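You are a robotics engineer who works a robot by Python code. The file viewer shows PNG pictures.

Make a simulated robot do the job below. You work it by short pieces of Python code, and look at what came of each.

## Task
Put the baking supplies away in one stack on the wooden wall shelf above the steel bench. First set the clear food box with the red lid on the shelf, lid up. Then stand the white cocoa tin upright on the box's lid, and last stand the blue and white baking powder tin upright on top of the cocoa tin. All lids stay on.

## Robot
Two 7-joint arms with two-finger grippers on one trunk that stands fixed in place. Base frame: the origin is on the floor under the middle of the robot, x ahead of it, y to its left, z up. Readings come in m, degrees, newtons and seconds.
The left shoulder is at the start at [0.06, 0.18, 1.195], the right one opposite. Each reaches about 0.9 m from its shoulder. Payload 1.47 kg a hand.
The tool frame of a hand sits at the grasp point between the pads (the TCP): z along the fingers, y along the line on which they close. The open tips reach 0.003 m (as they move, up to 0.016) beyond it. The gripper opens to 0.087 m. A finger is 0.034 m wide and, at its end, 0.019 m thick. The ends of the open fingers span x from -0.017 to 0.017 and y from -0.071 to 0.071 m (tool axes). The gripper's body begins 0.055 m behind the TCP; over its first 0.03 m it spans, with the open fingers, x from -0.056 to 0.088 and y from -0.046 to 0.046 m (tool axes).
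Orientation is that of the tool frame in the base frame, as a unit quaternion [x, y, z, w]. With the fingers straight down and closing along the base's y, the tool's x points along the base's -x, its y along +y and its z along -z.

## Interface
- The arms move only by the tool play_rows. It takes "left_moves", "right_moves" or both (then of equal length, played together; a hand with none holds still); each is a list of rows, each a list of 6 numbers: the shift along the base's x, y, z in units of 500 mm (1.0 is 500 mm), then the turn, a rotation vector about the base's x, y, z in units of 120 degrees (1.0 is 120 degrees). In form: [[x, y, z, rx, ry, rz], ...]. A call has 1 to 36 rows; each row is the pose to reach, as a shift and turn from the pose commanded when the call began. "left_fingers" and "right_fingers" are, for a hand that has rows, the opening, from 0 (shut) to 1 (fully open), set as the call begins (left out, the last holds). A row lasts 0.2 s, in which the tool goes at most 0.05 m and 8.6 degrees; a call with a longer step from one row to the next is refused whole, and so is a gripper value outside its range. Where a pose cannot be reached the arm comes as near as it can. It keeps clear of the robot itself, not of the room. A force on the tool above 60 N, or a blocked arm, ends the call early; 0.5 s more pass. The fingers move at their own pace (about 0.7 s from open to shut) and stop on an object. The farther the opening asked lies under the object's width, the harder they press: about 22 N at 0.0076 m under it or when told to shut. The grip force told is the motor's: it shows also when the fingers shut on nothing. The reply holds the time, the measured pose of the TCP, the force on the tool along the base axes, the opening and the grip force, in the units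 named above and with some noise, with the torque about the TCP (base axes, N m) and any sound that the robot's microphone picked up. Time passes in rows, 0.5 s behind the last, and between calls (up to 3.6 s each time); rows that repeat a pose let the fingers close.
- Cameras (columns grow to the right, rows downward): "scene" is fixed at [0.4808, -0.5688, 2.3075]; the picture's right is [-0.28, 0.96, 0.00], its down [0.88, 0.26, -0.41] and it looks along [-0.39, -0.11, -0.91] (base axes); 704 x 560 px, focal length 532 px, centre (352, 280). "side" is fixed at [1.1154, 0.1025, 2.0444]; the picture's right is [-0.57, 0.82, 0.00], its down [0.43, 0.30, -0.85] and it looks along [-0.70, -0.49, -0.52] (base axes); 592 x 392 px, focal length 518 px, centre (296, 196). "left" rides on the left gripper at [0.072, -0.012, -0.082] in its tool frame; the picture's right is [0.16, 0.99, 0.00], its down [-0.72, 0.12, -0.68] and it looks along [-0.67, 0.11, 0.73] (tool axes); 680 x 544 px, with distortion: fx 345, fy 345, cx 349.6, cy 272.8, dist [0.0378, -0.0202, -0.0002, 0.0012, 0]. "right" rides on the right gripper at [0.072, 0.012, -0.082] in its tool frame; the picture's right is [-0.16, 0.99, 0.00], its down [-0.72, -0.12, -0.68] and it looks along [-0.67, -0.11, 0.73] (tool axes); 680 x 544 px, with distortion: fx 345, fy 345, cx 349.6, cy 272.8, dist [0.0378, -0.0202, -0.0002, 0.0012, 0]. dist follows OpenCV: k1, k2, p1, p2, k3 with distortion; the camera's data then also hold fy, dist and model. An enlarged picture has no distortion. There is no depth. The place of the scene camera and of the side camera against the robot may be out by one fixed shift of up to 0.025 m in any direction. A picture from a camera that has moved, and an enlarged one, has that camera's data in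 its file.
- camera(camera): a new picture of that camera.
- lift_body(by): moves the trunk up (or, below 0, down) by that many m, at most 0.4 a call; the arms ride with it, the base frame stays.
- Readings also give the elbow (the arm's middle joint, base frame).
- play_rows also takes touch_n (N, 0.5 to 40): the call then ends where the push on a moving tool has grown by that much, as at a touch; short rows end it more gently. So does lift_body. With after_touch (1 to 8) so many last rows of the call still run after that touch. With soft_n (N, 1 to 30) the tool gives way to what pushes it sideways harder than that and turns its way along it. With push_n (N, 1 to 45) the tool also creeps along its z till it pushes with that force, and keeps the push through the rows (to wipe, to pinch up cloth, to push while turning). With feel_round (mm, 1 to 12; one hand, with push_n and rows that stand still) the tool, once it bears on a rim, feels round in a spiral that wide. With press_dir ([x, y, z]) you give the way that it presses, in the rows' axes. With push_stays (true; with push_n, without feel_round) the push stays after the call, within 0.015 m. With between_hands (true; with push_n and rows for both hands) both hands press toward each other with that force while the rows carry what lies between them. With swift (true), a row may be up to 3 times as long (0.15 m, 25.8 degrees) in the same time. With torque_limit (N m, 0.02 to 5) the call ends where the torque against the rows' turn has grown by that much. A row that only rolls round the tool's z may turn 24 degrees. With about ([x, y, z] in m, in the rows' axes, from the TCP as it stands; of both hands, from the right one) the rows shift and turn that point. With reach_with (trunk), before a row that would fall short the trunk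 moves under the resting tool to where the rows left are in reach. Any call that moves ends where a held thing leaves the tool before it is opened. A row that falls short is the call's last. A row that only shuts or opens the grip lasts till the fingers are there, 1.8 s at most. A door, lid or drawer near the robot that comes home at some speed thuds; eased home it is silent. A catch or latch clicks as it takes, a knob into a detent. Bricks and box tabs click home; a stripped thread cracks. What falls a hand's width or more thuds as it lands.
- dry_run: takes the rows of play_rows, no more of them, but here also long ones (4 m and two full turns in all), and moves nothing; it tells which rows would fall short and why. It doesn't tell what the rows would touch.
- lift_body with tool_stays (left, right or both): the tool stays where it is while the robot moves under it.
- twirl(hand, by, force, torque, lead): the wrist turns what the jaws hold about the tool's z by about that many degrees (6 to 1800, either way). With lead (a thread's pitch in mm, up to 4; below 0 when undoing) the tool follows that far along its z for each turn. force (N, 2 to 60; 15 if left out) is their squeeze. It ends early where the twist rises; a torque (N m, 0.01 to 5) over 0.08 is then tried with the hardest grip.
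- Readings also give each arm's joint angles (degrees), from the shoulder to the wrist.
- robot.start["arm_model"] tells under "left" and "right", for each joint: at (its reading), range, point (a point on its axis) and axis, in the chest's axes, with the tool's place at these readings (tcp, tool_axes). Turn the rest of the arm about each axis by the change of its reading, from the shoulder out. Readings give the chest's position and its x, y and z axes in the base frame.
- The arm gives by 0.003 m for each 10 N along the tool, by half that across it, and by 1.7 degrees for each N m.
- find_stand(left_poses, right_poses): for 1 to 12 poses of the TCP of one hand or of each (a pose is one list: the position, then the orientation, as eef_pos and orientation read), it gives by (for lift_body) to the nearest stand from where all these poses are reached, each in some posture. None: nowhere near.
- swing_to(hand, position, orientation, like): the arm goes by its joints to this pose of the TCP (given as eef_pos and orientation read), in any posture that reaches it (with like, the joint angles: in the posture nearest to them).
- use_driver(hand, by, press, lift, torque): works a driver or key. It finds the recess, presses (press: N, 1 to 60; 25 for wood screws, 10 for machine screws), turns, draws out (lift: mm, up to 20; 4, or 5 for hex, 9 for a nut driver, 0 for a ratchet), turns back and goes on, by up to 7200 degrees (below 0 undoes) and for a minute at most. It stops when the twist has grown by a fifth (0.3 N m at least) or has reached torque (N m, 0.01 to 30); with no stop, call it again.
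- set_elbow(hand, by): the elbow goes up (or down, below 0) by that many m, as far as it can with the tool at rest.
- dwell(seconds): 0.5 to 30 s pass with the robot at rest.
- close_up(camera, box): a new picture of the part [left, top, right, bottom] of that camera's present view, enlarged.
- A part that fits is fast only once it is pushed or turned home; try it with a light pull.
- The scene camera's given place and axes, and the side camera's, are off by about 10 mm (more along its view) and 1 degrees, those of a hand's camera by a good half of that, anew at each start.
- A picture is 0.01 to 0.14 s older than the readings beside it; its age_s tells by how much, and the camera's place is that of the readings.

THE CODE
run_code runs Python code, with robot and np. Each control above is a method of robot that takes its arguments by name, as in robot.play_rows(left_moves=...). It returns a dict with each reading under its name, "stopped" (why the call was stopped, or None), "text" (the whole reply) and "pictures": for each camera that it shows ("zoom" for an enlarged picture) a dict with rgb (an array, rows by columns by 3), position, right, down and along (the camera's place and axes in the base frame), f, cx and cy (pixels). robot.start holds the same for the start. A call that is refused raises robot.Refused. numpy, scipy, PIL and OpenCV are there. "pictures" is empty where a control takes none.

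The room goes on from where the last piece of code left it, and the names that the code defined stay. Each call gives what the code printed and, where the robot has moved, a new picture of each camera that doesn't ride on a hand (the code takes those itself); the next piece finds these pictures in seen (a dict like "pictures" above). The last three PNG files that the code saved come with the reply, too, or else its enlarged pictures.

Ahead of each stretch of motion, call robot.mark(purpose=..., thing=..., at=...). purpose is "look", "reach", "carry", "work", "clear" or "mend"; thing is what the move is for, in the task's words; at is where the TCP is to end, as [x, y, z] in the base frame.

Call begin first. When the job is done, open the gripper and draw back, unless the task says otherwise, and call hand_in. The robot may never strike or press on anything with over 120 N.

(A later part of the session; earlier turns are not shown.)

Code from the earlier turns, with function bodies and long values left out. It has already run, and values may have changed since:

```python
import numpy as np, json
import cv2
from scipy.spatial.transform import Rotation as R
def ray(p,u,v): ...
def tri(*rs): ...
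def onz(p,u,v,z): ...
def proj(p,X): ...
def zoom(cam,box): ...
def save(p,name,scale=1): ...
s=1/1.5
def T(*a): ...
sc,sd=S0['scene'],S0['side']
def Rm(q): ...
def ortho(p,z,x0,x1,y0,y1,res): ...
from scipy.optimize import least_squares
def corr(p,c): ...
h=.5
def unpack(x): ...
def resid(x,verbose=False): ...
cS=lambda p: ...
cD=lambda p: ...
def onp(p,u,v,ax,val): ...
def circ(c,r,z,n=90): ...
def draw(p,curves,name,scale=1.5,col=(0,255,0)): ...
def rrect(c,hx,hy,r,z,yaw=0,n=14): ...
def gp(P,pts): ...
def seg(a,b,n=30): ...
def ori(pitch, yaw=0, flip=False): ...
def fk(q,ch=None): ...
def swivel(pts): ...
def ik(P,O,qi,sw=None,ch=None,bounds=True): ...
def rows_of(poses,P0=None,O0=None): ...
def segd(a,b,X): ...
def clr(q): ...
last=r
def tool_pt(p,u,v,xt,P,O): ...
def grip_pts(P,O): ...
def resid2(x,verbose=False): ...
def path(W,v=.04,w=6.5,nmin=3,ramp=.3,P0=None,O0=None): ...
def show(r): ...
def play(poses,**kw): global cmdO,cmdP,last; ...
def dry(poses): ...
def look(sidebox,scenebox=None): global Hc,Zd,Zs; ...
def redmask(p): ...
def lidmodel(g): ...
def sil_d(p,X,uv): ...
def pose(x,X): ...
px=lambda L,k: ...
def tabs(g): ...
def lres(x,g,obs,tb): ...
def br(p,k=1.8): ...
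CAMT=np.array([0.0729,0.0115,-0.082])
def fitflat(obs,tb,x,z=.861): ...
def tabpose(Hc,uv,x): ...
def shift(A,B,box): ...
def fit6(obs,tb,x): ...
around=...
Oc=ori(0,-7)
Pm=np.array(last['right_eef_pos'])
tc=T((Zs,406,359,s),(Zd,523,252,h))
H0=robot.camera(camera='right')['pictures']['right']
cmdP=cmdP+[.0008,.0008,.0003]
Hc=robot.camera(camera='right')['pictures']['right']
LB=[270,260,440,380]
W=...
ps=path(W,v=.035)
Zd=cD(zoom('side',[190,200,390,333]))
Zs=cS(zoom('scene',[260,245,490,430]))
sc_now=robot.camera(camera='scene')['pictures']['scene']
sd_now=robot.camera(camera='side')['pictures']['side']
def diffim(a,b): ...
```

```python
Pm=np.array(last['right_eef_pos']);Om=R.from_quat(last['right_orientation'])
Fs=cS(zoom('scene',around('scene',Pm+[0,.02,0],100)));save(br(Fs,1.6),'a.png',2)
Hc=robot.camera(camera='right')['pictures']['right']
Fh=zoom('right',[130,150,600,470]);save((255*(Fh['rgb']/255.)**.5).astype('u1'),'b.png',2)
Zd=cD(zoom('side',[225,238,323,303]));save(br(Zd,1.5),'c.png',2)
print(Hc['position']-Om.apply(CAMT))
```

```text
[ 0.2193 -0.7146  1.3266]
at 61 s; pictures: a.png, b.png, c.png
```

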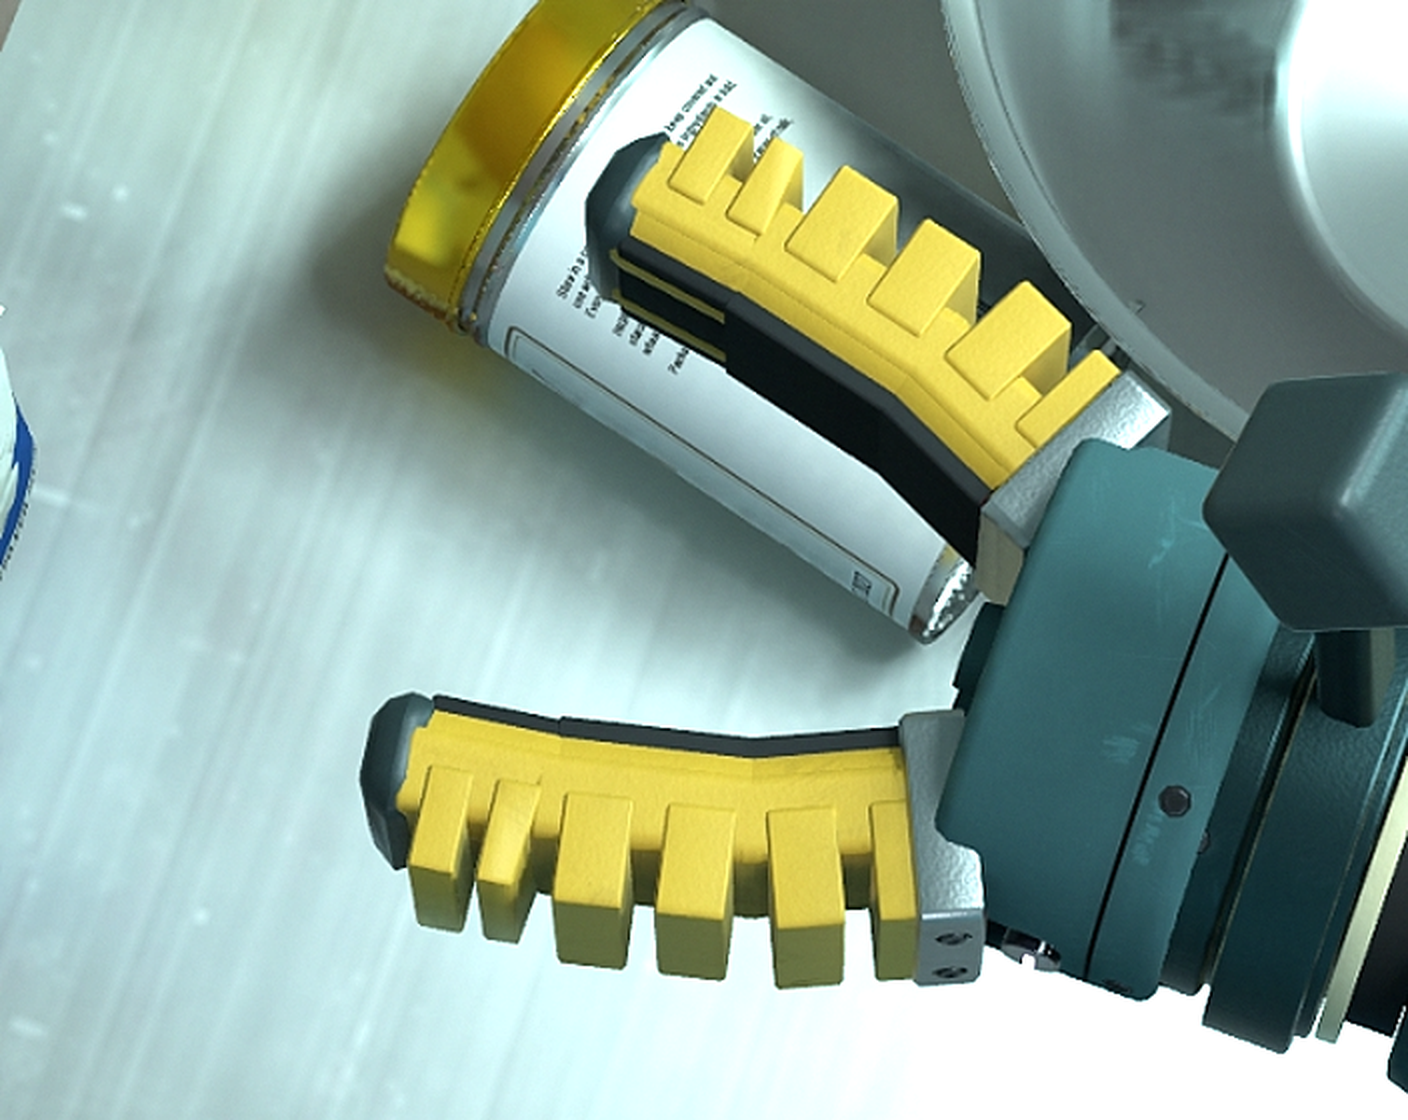

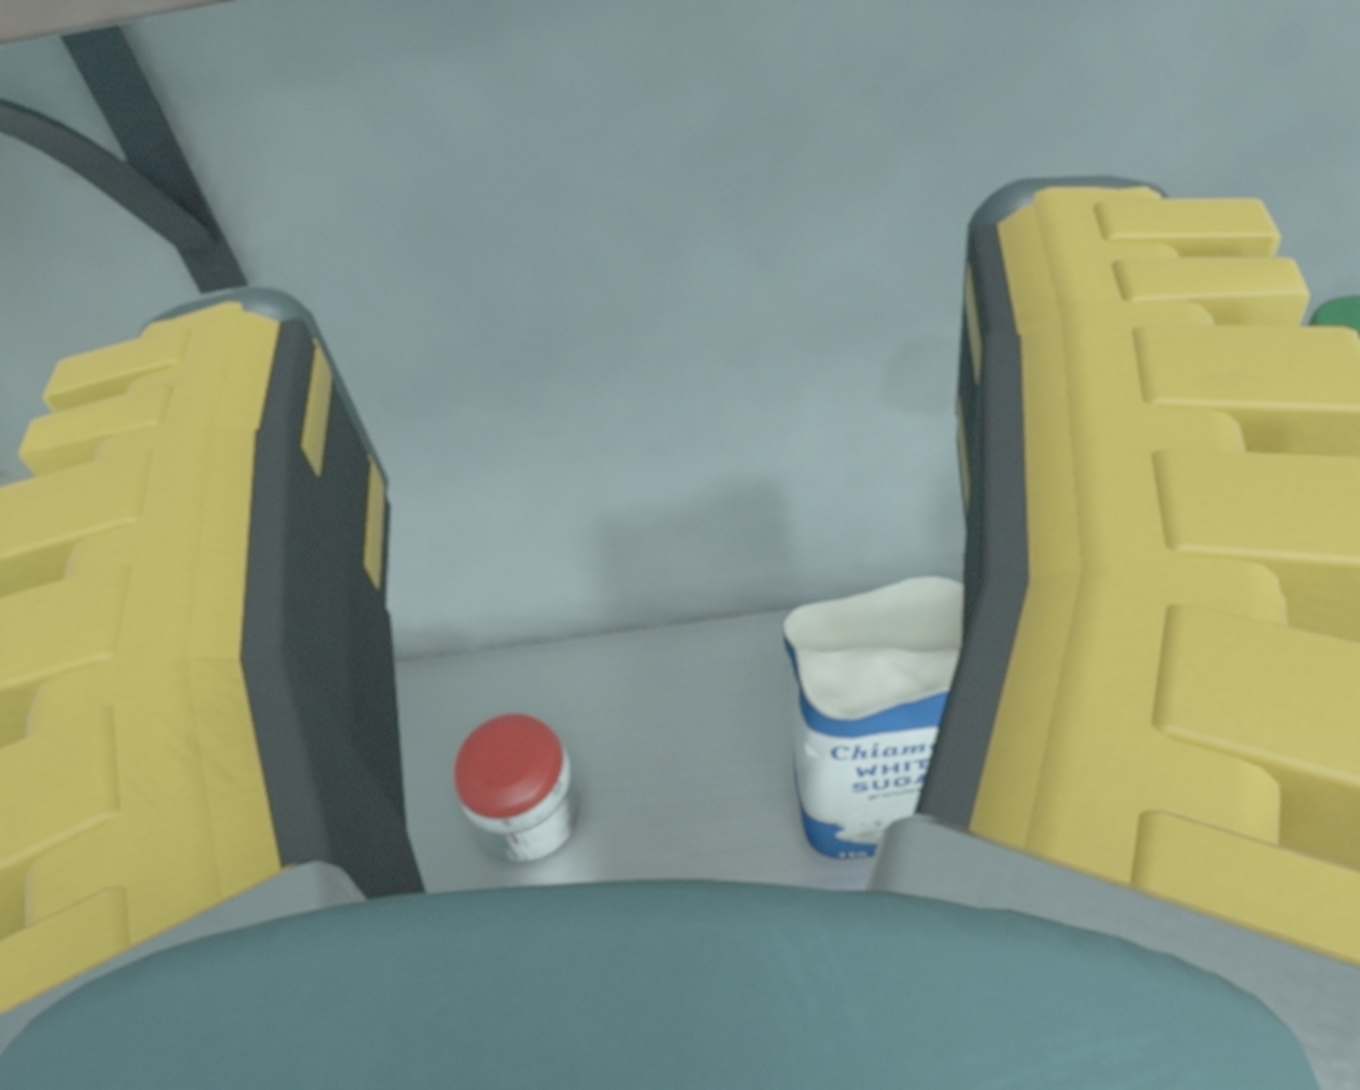

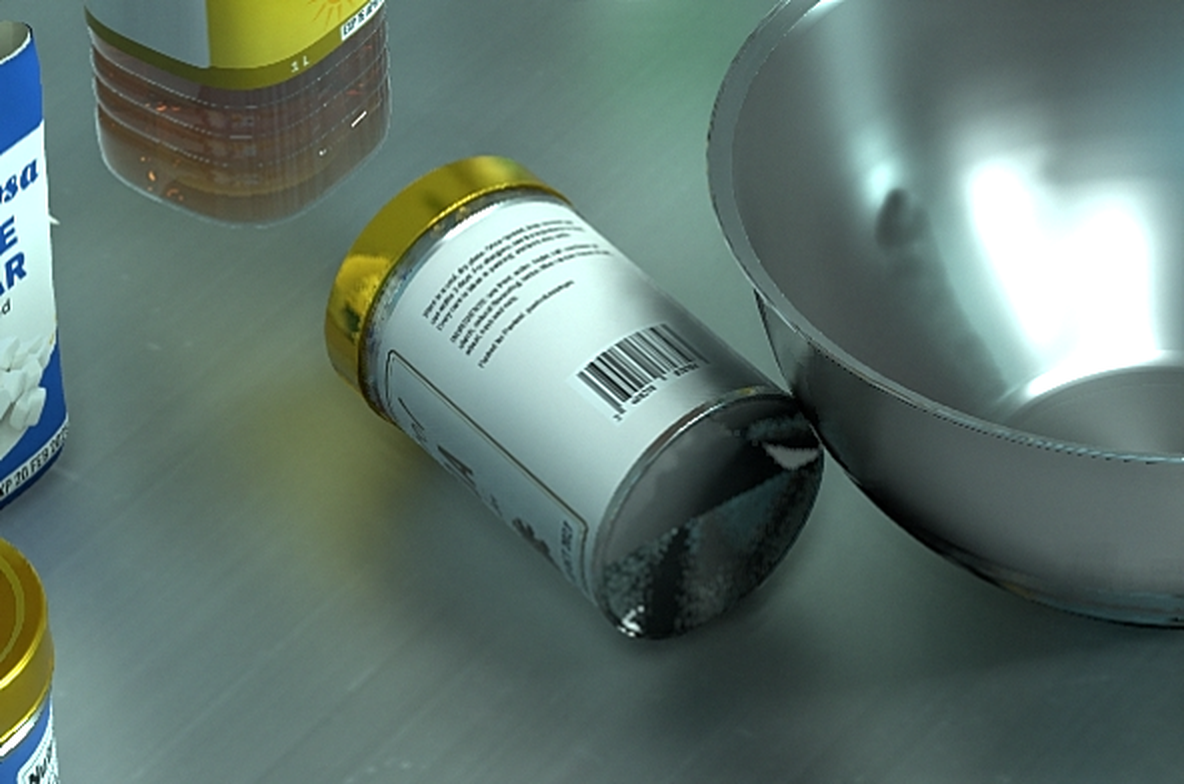

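```python
A=np.array([tool_pt(Fs,u*h,v*h,x,Pm,Om) for u,v,x in((898,728,.015),(760,738,.015),(560,717,.015),(556,720,.0145),(437,696,.0145),(362,765,.008))])
B=np.array([tool_pt(Fs,u*h,v*h,x,Pm,Om) for u,v,x in((980,505,.015),(882,411,.015),(727,307,.015),(727,307,.0145),(618,251,.0145),(600,178,.008))])
print(A,B);Mn=np.c_[(B[:,1]-A[:,1])/2,(A[:,2]+B[:,2])/2];print(Mn);d=np.diff(Mn,axis=0);print(np.degrees(np.arctan2(d[:,0],d[:,1])),np.linalg.norm(d,axis=1))
def tinmodel():
    return np.vstack([circ((0,0),r,z,72) for r,z in((.0385,0),(.0385,.108),(.040,.110),(.040,.1275))])
def lying(v):
    # v: bottom centre x,y ; heading of the axis (deg from -y toward +x)
    a=np.radians(v[2]);ax=np.array([np.sin(a),-np.cos(a),0.012]);ax/=np.linalg.norm(ax)
    return np.r_[v[0],v[1],.861+.0385,R.align_vectors([ax],[[0,0,1]])[0].as_rotvec()]
ob=[(Zd,px([(490,156),(540,176),(430,175),(360,240),(325,320),(340,372),(650,637),(720,610),(790,540),(823,460),(603,610)],h)),(Fs,px([(385,275),(410,190),(470,85),(535,5),(420,312),(925,643),(965,605)],h))]
o=least_squares(lambda v:np.concatenate([sil_d(p,pose(lying(v),tinmodel()),uv)/p['f']*1500 for p,uv in ob]),[.1,-.66,-20],x_scale=[.01,.01,3]);print(o.x,o.fun.std());vt=o.x
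print(pose(lying(vt),np.array([[0,0,0],[0,0,.064],[0,0,.1275]])))
Ws=cS(zoom('scene',[260,245,490,430]));Wd=cD(zoom('side',[190,200,390,333]))
ob=[(Ws,px([(438,270),(480,140),(640,68),(800,140),(882,290),(830,420),(680,483)],s)),(Wd,px([(554,295),(620,200),(760,164),(930,200),(1016,305)],h))]
o=least_squares(lambda v:np.concatenate([sil_d(p,circ(v[:2],v[3],v[2]),uv)/p['f']*1500 for p,uv in ob]),[-.05,-.6,.98,.135],x_scale=.01);print('bowl',o.x,o.fun.std());bowl=o.x
print('bp',T((Ws,196,748,s),(Wd,153,528,h)),'oil',onz(Wd,325*h,305*h,.865),'bag',[onz(Wd,u*h,v*h,.862) for u,v in((243,440),(205,480),(78,485))])
```

```text
[[ 0.015  -0.0154 -0.0526]
 [ 0.015  -0.0229 -0.036 ]
 [ 0.015  -0.0293 -0.0102]
 [ 0.0145 -0.0297 -0.0098]
 [ 0.0145 -0.0321  0.0061]
 [ 0.008  -0.0427  0.0129]] [[ 0.015   0.017  -0.0525]
 [ 0.015   0.0248 -0.0357]
 [ 0.015   0.0314 -0.0111]
 [ 0.0145  0.0315 -0.011 ]
 [ 0.0145  0.0339  0.0056]
 [ 0.008   0.0449  0.0126]]
[[ 0.0162 -0.0525]
 [ 0.0239 -0.0358]
 [ 0.0303 -0.0107]
 [ 0.0306 -0.0104]
 [ 0.033   0.0059]
 [ 0.0438  0.0128]]
[24.6524 14.4265 51.139   8.2849 57.3541] [0.0184 0.026  0.0004 0.0164 0.0128]
[  0.0647  -0.6854 -17.5607] 0.5758210657096631
[[ 0.0647 -0.6854  0.8995]
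 [ 0.0454 -0.7464  0.9003]
 [ 0.0262 -0.8069  0.901 ]]
bowl [-0.0489 -0.6085  0.9856  0.1297] 2.5330664432997705
bp (array([ 0.2929, -0.7719,  0.9877]), [np.float64(0.0003574251644489083), np.float64(0.00035742516444912747)]) oil [-0.0178 -0.9191  0.865 ] bag [array([ 0.1068, -0.8808,  0.862 ]), array([ 0.1463, -0.8762,  0.862 ]), array([ 0.1907, -0.9343,  0.862 ])]
at 61 s; pictures: 205_zoom.png, 206_zoom.png
```

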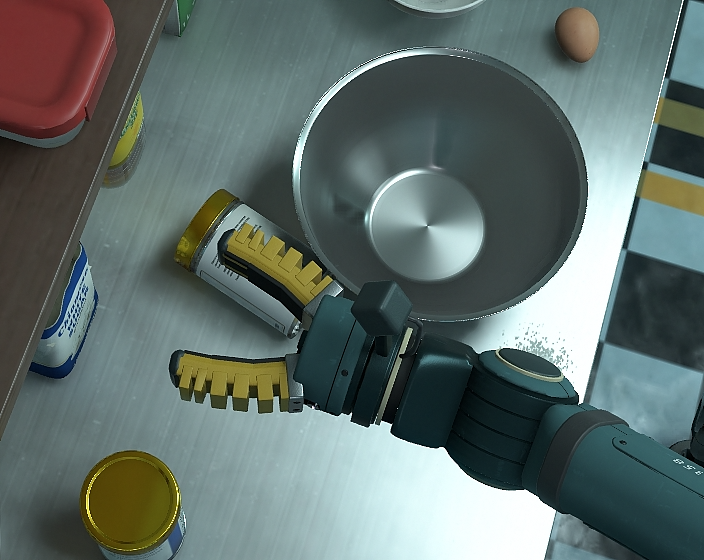

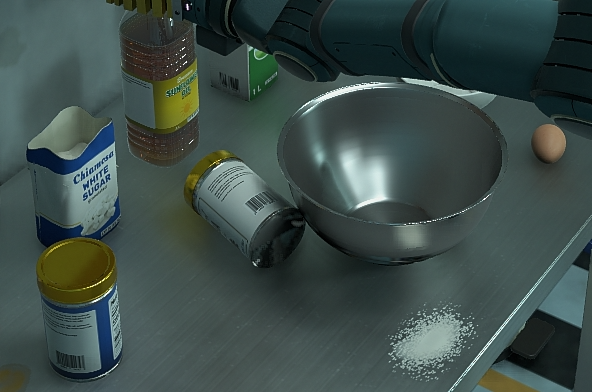

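```python
print('bag top',[onp(Wd,u*h,v*h,1,y) for u,v,y in((222,236,-.882),(148,212,-.935),(55,290,-.935))])
def boxpts(xr,yr,zr,n=5): return np.array(np.meshgrid(np.linspace(*xr,n),np.linspace(*yr,n),np.linspace(*zr,n))).reshape(3,-1).T
def handpts(op=.087):
    k=(op-.06)/.027;o0=np.array([[.044,.013],[.055,.002],[.054,-.02],[.046,-.045],[.036,-.072],[.033,.008]]);o1=np.array([[.071,-.008],[.075,-.016],[.064,-.036],[.050,-.057],[.037,-.076],[.057,.003]])
    o=o0+k*(o1-o0);f=np.vstack([np.linspace(o[i],o[i+1],5) for i in range(4)]+[o[5:]])
    P=[[x,sy*y,z] for y,z in f for x in(-.017,0,.017) for sy in(1,-1)]
    P=np.vstack([P,boxpts((-.056,-.035),(-.016,.016),(-.103,-.069)),boxpts((.06,.092),(-.005,.028),(-.108,-.072))]+[circ((0,0),r,z,24) for r,z in((.035,-.062),(.036,-.09),(.037,-.12),(.04,-.15),(.05,-.192))])
    return P
def dbox(P,lo,hi): return np.linalg.norm(np.maximum(np.maximum(np.array(lo)-P,P-np.array(hi)),0),axis=1).min()
def dcyl(P,c,r,z0,z1): return np.hypot(np.maximum(np.linalg.norm(P[:,:2]-c[:2],axis=1)-r,0),np.maximum(np.maximum(z0-P[:,2],P[:,2]-z1),0)).min()
bz=np.linspace(0,.125,40);brad=np.interp(bz,[0,.02,.04,.06,.09,.12,.125],[.058,.086,.103,.113,.121,.124,.132])
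def dbowl(P):
    rr=np.linalg.norm(P[:,:2]-bowl[:2],axis=1);z=P[:,2]-.861
    return np.hypot(np.maximum(rr[:,None]-brad,0),z[:,None]-bz).min()
def clear(poses,pts,bp=True):
    out={}
    for P,O in poses:
        X=O.apply(pts)+P
        d=dict(bench=X[:,2].min()-.861,bowl=dbowl(X),bag=dbox(X,[.098,-.94,.86],[.195,-.874,1.02]),oil=dbox(X,[-.058,-.96,.86],[.022,-.88,1.13]),shelf=dbox(X,[-.45,-1.05,1.345],[.55,-.806,1.371]),box=dbox(X,[.078,-.985,1.37],[.177,-.814,1.441]))
        if bp:d['bp']=dcyl(X,np.array([.2929,-.7719]),.04,.86,.989)
        for k in d: out[k]=min(out.get(k,9),round(float(d[k]),3))
    return out
xl=lying(vt);a=R.from_rotvec(xl[3:]).apply([0,0,1.]);l=np.cross(a,[0,0,1.]);l/=np.linalg.norm(l);dn=np.cross(a,l);print(a,l,dn)
def gl(tilt,sg,depth=.005):
    t=np.radians(tilt);z=np.cos(t)*dn+np.sin(t)*l;O=R.from_matrix(np.c_[a,np.cross(z,a),z]);return xl[:3]+a*sg-z*depth,O,z
for tilt in(20,25,30):
    for sg in(.075,.082):
        P,O,z=gl(tilt,sg);print(tilt,sg,clear([(P-z*d,O) for d in np.linspace(0,.1,21)],handpts(.084)))
P,O,z=gl(28,.08)
from scipy.spatial.transform import Slerp
def mix(A,B,t): return Slerp([0,1],R.concatenate([A,B]))(t)
cmdP=Pm.copy();cmdO=Om
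W=[([.18,-.735,1.17],mix(cmdO,O,.55)),(P-z*.13+[0,.008,0],mix(cmdO,O,.95)),(P-z*.075,O)]
ps=path(W,v=.035,w=6);print(clear(ps,handpts(.084)))
up=[(P-l*.05+[0,0,.025],O),([.13,-.77,.975],mix(O,ori(0,-10),.4)),([.16,-.76,.985],ori(0,-10)),([.185,-.735,1.08],Oc),([.215,-.715,1.22],ori(0,-4)),([.22,-.715,1.44],ori(0,-1)),([.20,-.738,1.545],ori(0)),([.1275,-.893,1.53],ori(0))]
dry(ps+[(P,O)]+up)
```

```text
bag top [array([ 0.108 , -0.882 ,  1.0118]), array([ 0.1111, -0.935 ,  1.0086]), array([ 0.1889, -0.935 ,  1.0025])]
[-0.3017 -0.9533  0.012 ] [-0.9534  0.3017  0.    ] [-0.0036 -0.0114 -0.9999]
20 0.075 {'bench': 0.022, 'bowl': 0.0, 'bag': 0.038, 'oil': 0.032, 'shelf': 0.151, 'box': 0.176, 'bp': 0.101}
20 0.082 {'bench': 0.022, 'bowl': 0.002, 'bag': 0.038, 'oil': 0.025, 'shelf': 0.15, 'box': 0.176, 'bp': 0.104}
25 0.075 {'bench': 0.018, 'bowl': 0.001, 'bag': 0.026, 'oil': 0.032, 'shelf': 0.156, 'box': 0.182, 'bp': 0.095}
25 0.082 {'bench': 0.018, 'bowl': 0.005, 'bag': 0.025, 'oil': 0.025, 'shelf': 0.155, 'box': 0.181, 'bp': 0.097}
30 0.075 {'bench': 0.013, 'bowl': 0.003, 'bag': 0.013, 'oil': 0.033, 'shelf': 0.163, 'box': 0.189, 'bp': 0.087}
30 0.082 {'bench': 0.013, 'bowl': 0.008, 'bag': 0.013, 'oil': 0.026, 'shelf': 0.163, 'box': 0.188, 'bp': 0.09}
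{'bench': 0.081, 'bowl': 0.025, 'bag': 0.019, 'oil': 0.04, 'shelf': 0.071, 'box': 0.095, 'bp': 0.076}
31 every row is in reach
at 61 s; pictures: scene, side
```

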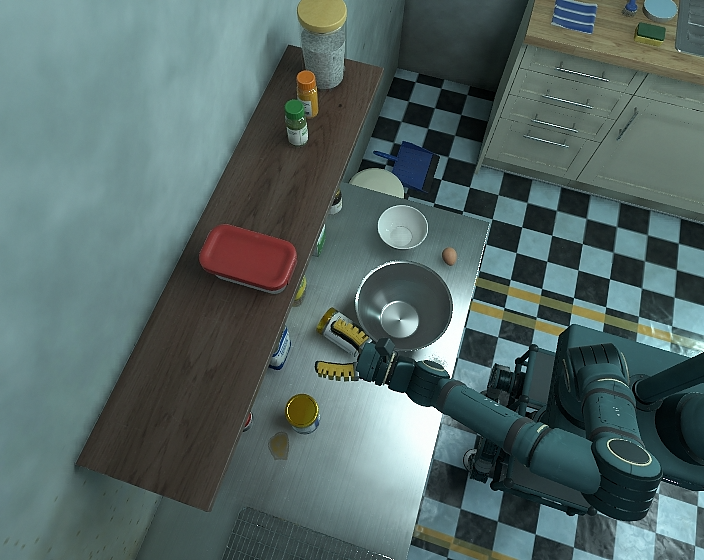

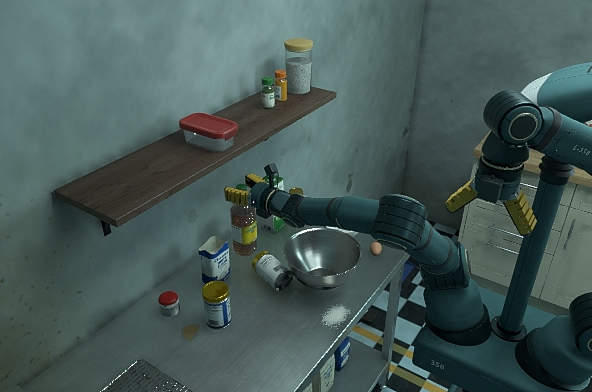

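```python
Pl,Ol,zl=gl(29,.083)
W=[([.18,-.735,1.18],mix(cmdO,Ol,.55)),(Pl-zl*.14+[0,.012,0],mix(cmdO,Ol,.95)),(Pl-zl*.075,Ol)]
ps=path(W,v=.035,w=6);print(clear(ps,handpts(.082)))
robot.mark(purpose='mend',thing='white cocoa tin',at=Pl.tolist())
if dry(ps+[(Pl,Ol)]):
    play(ps,right_fingers=.082/.087)
    Pm=np.array(last['right_eef_pos']);Om=R.from_quat(last['right_orientation']);print(Pm-cmdP,np.degrees((Om*cmdO.inv()).as_rotvec()))
    look(around('side',[.06,-.77,.96],170),around('scene',[.05,-.74,.93],180))
    tm=[pose(xl,tinmodel())]
    draw(br(Zd,1.5),tm,'b.png',2,(255,0,0));draw(br(Hc,1.3),tm,'a.png',1.5,(255,0,0));draw(Zs,tm,'c.png',1.5,(255,0,0))
```

```text
{'bench': 0.08, 'bowl': 0.029, 'bag': 0.017, 'oil': 0.04, 'shelf': 0.065, 'box': 0.089, 'bp': 0.076}
23 every row is in reach
stopped None t 66.3
  right_eef_pos [0.0774, -0.7747, 0.9711]
  right_ft_force [0.1, 0.2, 0.1]
  right_moment [0.01, -0.03, 0.0]
  right_opening 0.0826
  right_grip_force 0.5
  right_joint angles [53.4, 55.9, -57.5, 64.4, 18.0, 65.5, -163.3]
  right_elbow [0.2204, -0.4965, 1.2775]
  chest position [0.0303, 0.0004, 1.1964]
  pitch,yaw,roll [  60.9 -105.8   29. ]
  * right joints allow a turn about the tool's z of: [350.0, -30.0]
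[0.0005 0.0007 0.0006] [-0.0581  0.0709  0.3612]
at 66 s; pictures: scene, side, b.png, a.png, c.png
```

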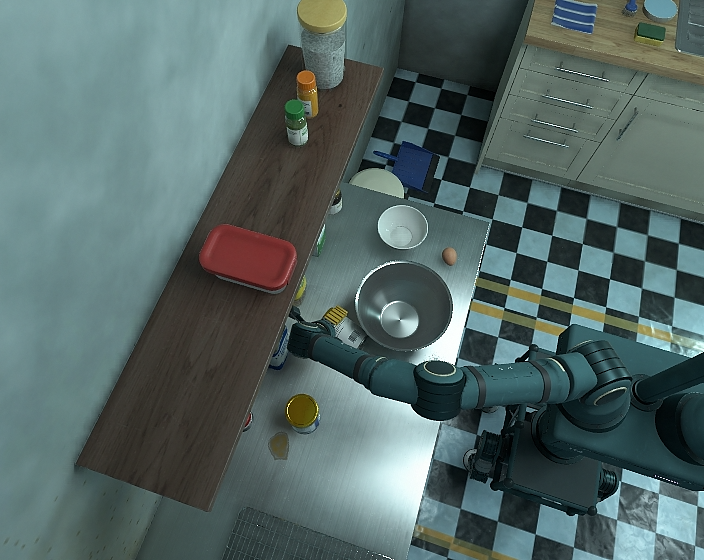

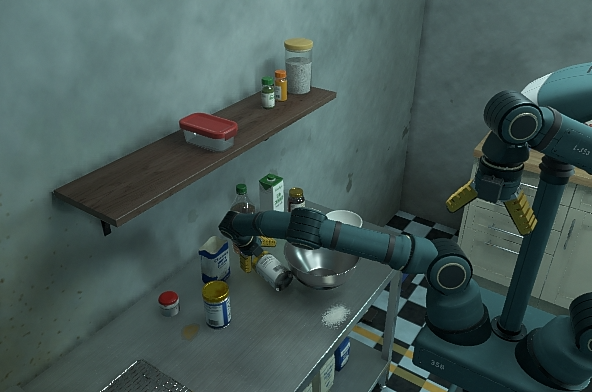

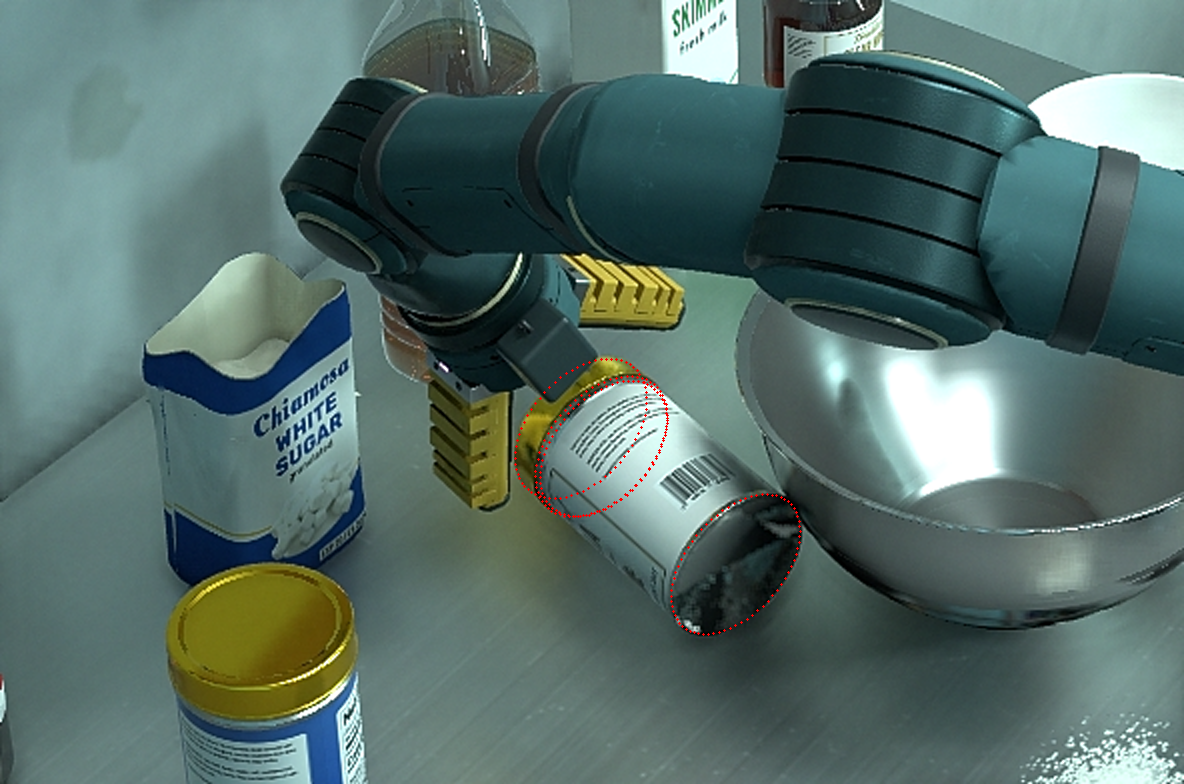

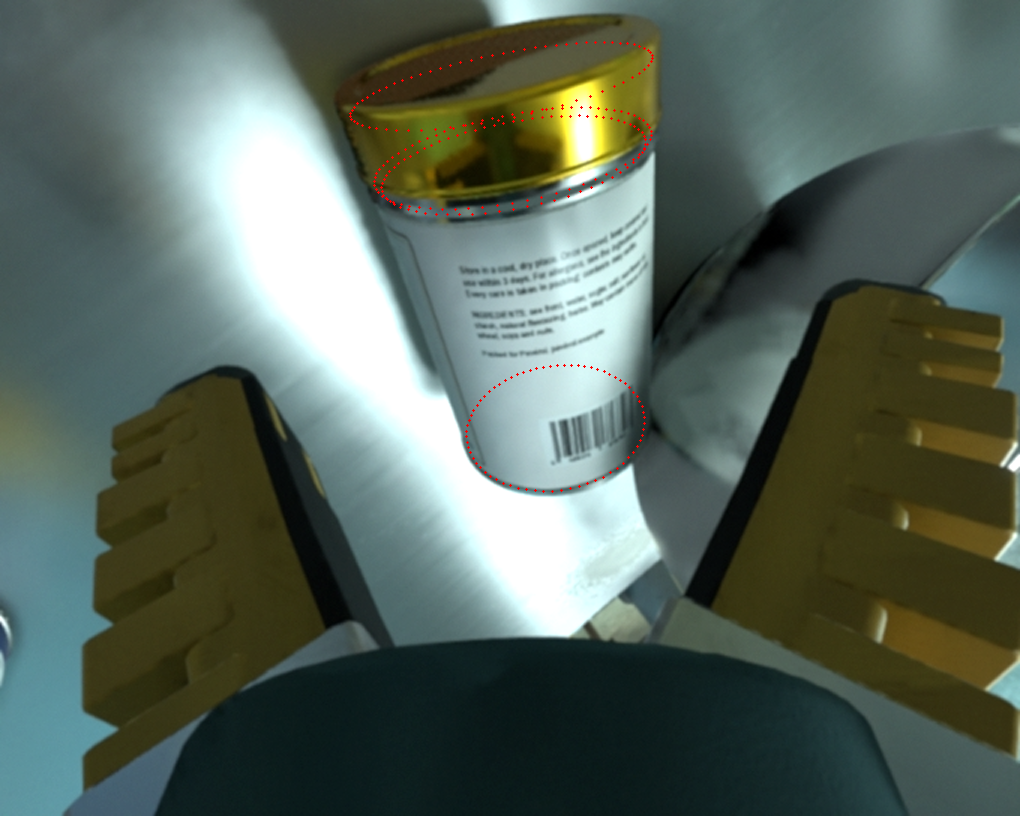

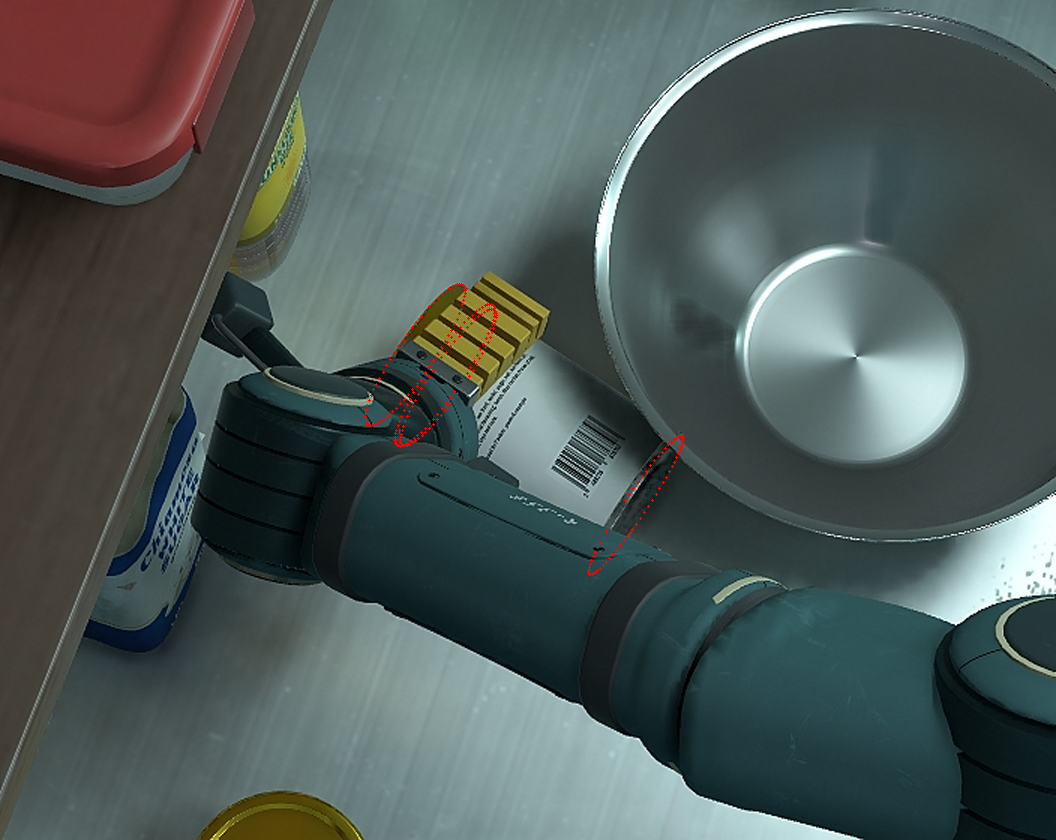

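```python
r=play(path([(Pl,Ol)],v=.014),touch_n=3)
if not r['stopped']:
    play([(cmdP,cmdO)],right_fingers=0.05/.087)
look(around('side',[.06,-.77,.94],150),around('scene',[.05,-.74,.93],180))
draw(br(Zd,1.5),tm,'b.png',2,(255,0,0));draw(br(Hc,1.3),tm,'a.png',1.5,(255,0,0));draw(Zs,tm,'c.png',1.5,(255,0,0))
```

```text
stopped None t 70.0
  right_eef_pos [0.0423, -0.7651, 0.9046]
  right_ft_force [-0.5, 0.4, 0.3]
  right_moment [-0.01, 0.01, -0.02]
  right_opening 0.0826
  right_grip_force 1.7
  right_joint angles [58.9, 59.1, -50.9, 66.4, 15.9, 57.2, -162.3]
  right_elbow [0.2024, -0.5108, 1.253]
  chest position [0.0302, 0.0003, 1.1967]
  pitch,yaw,roll [  60.9 -105.8   29. ]
  * right joints allow a turn about the tool's z of: [360.0, -40.0]
stopped None t 71.0
  right_eef_pos [0.0419, -0.7651, 0.9045]
  right_ft_force [-0.4, -0.7, -1.3]
  right_moment [0.04, 0.07, -0.01]
  right_opening 0.0721
  right_grip_force 19.9
  right_joint angles [59.0, 59.2, -50.9, 66.2, 15.9, 57.4, -162.0]
  right_elbow [0.2034, -0.5146, 1.2522]
  chest position [0.0302, 0.0003, 1.1967]
  pitch,yaw,roll [  60.8 -106.    29.2]
  * right joints allow a turn about the tool's z of: [360.0, -40.0]
at 71 s; pictures: scene, side, b.png, a.png, c.png
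```

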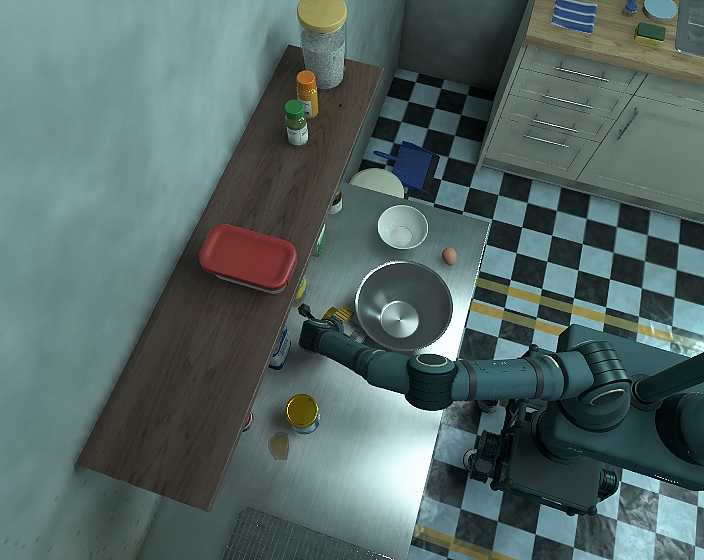

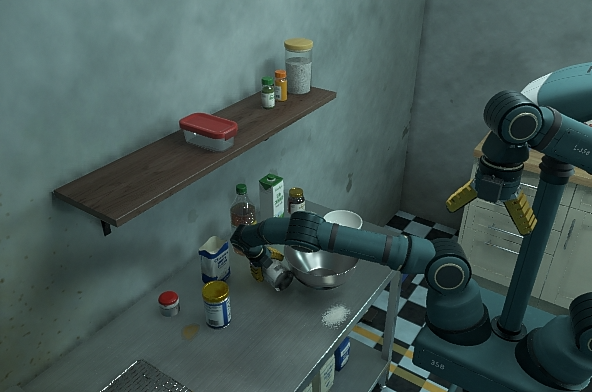

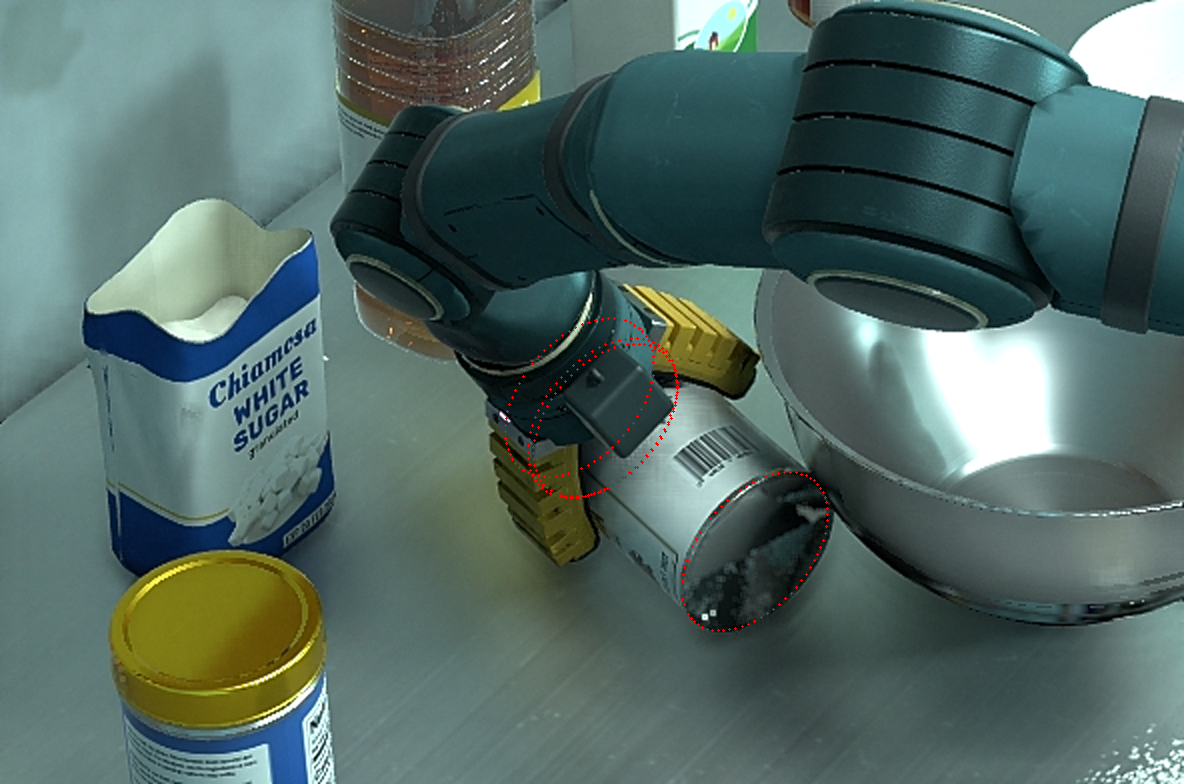

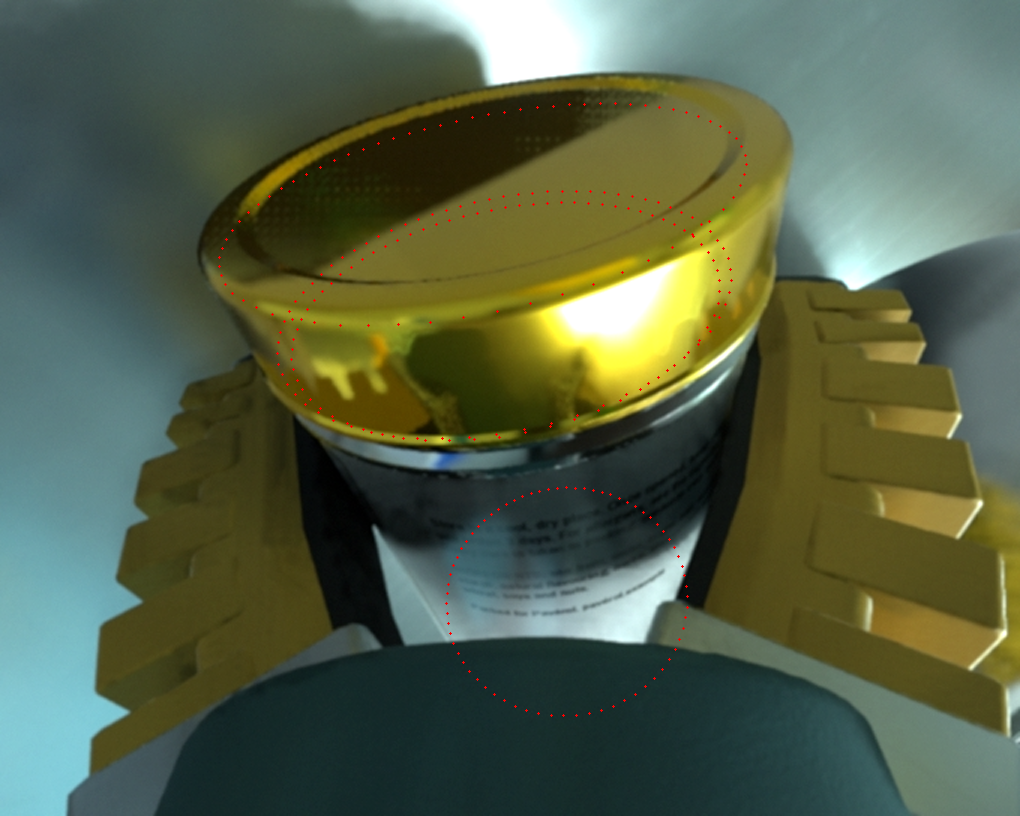

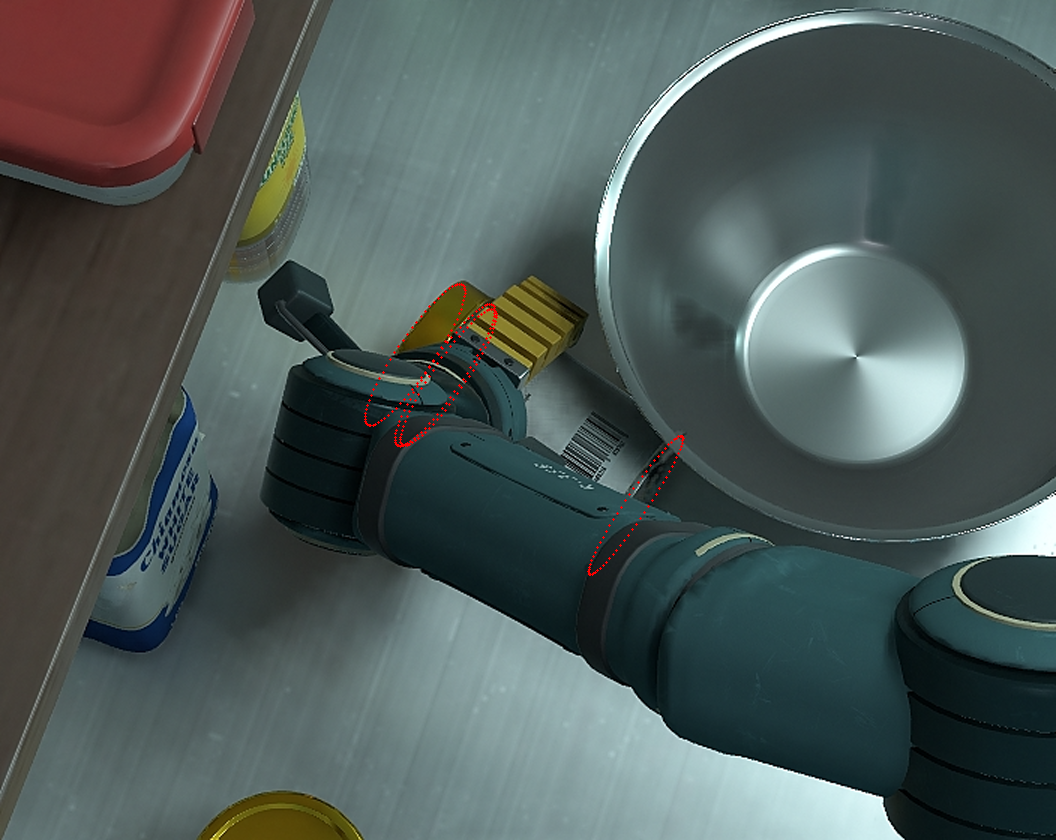

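```python
def tinpts(sg,depth=.005):
    X=np.vstack([circ((0,0),.04,z,24) for z in np.linspace(0,.1275,6)]);return np.c_[X[:,2]-sg,X[:,0],X[:,1]+depth]
HP=np.vstack([handpts(.072),tinpts(.083)])
H0=robot.camera(camera='right')['pictures']['right']
Ou=ori(0,-15)
Wa=[(Pl+[.03,.002,.014],mix(Ol,Ou,.05))]
Wb=[([.105,-.757,.945],mix(Ol,Ou,.28)),([.135,-.76,.972],mix(Ol,Ou,.6)),([.155,-.765,.975],Ou)]
pa=path(Wa,v=.007);pb=path(Wb,v=.01,w=4.5,P0=Wa[0][0],O0=Wa[0][1])
print(clear(pa[2:],HP),clear(pb,HP),len(pb))
if dry(pa+pb[1::2]):
    play(pa)
    Hc=robot.camera(camera='right')['pictures']['right'];LB=[260,290,480,420];print(shift(H0,Hc,LB));save(diffim(H0,Hc),'a.png',1.5)
    Zd=cD(zoom('side',around('side',[.08,-.77,.94],150)));save(br(Zd,1.5),'b.png',2)
```

```text
{'bench': 0.0, 'bowl': 0.0, 'bag': 0.014, 'oil': 0.028, 'shelf': 0.235, 'box': 0.261, 'bp': 0.087} {'bench': 0.007, 'bowl': 0.011, 'bag': 0.017, 'oil': 0.049, 'shelf': 0.225, 'box': 0.251, 'bp': 0.035} 24
21 every row is in reach
stopped None t 73.1
  right_eef_pos [0.0724, -0.7626, 0.9202]
  right_ft_force [-0.9, 1.0, -1.6]
  right_moment [0.08, 0.0, -0.02]
  right_opening 0.071
  right_grip_force 20.2
  right_joint angles [53.4, 56.6, -52.4, 71.4, 14.7, 52.7, -158.9]
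  right_elbow [0.2221, -0.4953, 1.273]
  chest position [0.0289, 0.0007, 1.1946]
  pitch,yaw,roll [ 61.7 -97.1  27.8]
  * right joints allow a turn about the tool's z of: [350.0, -40.0]
(4, -13, 0.83)
at 73 s; pictures: scene, side, a.png, b.png
```

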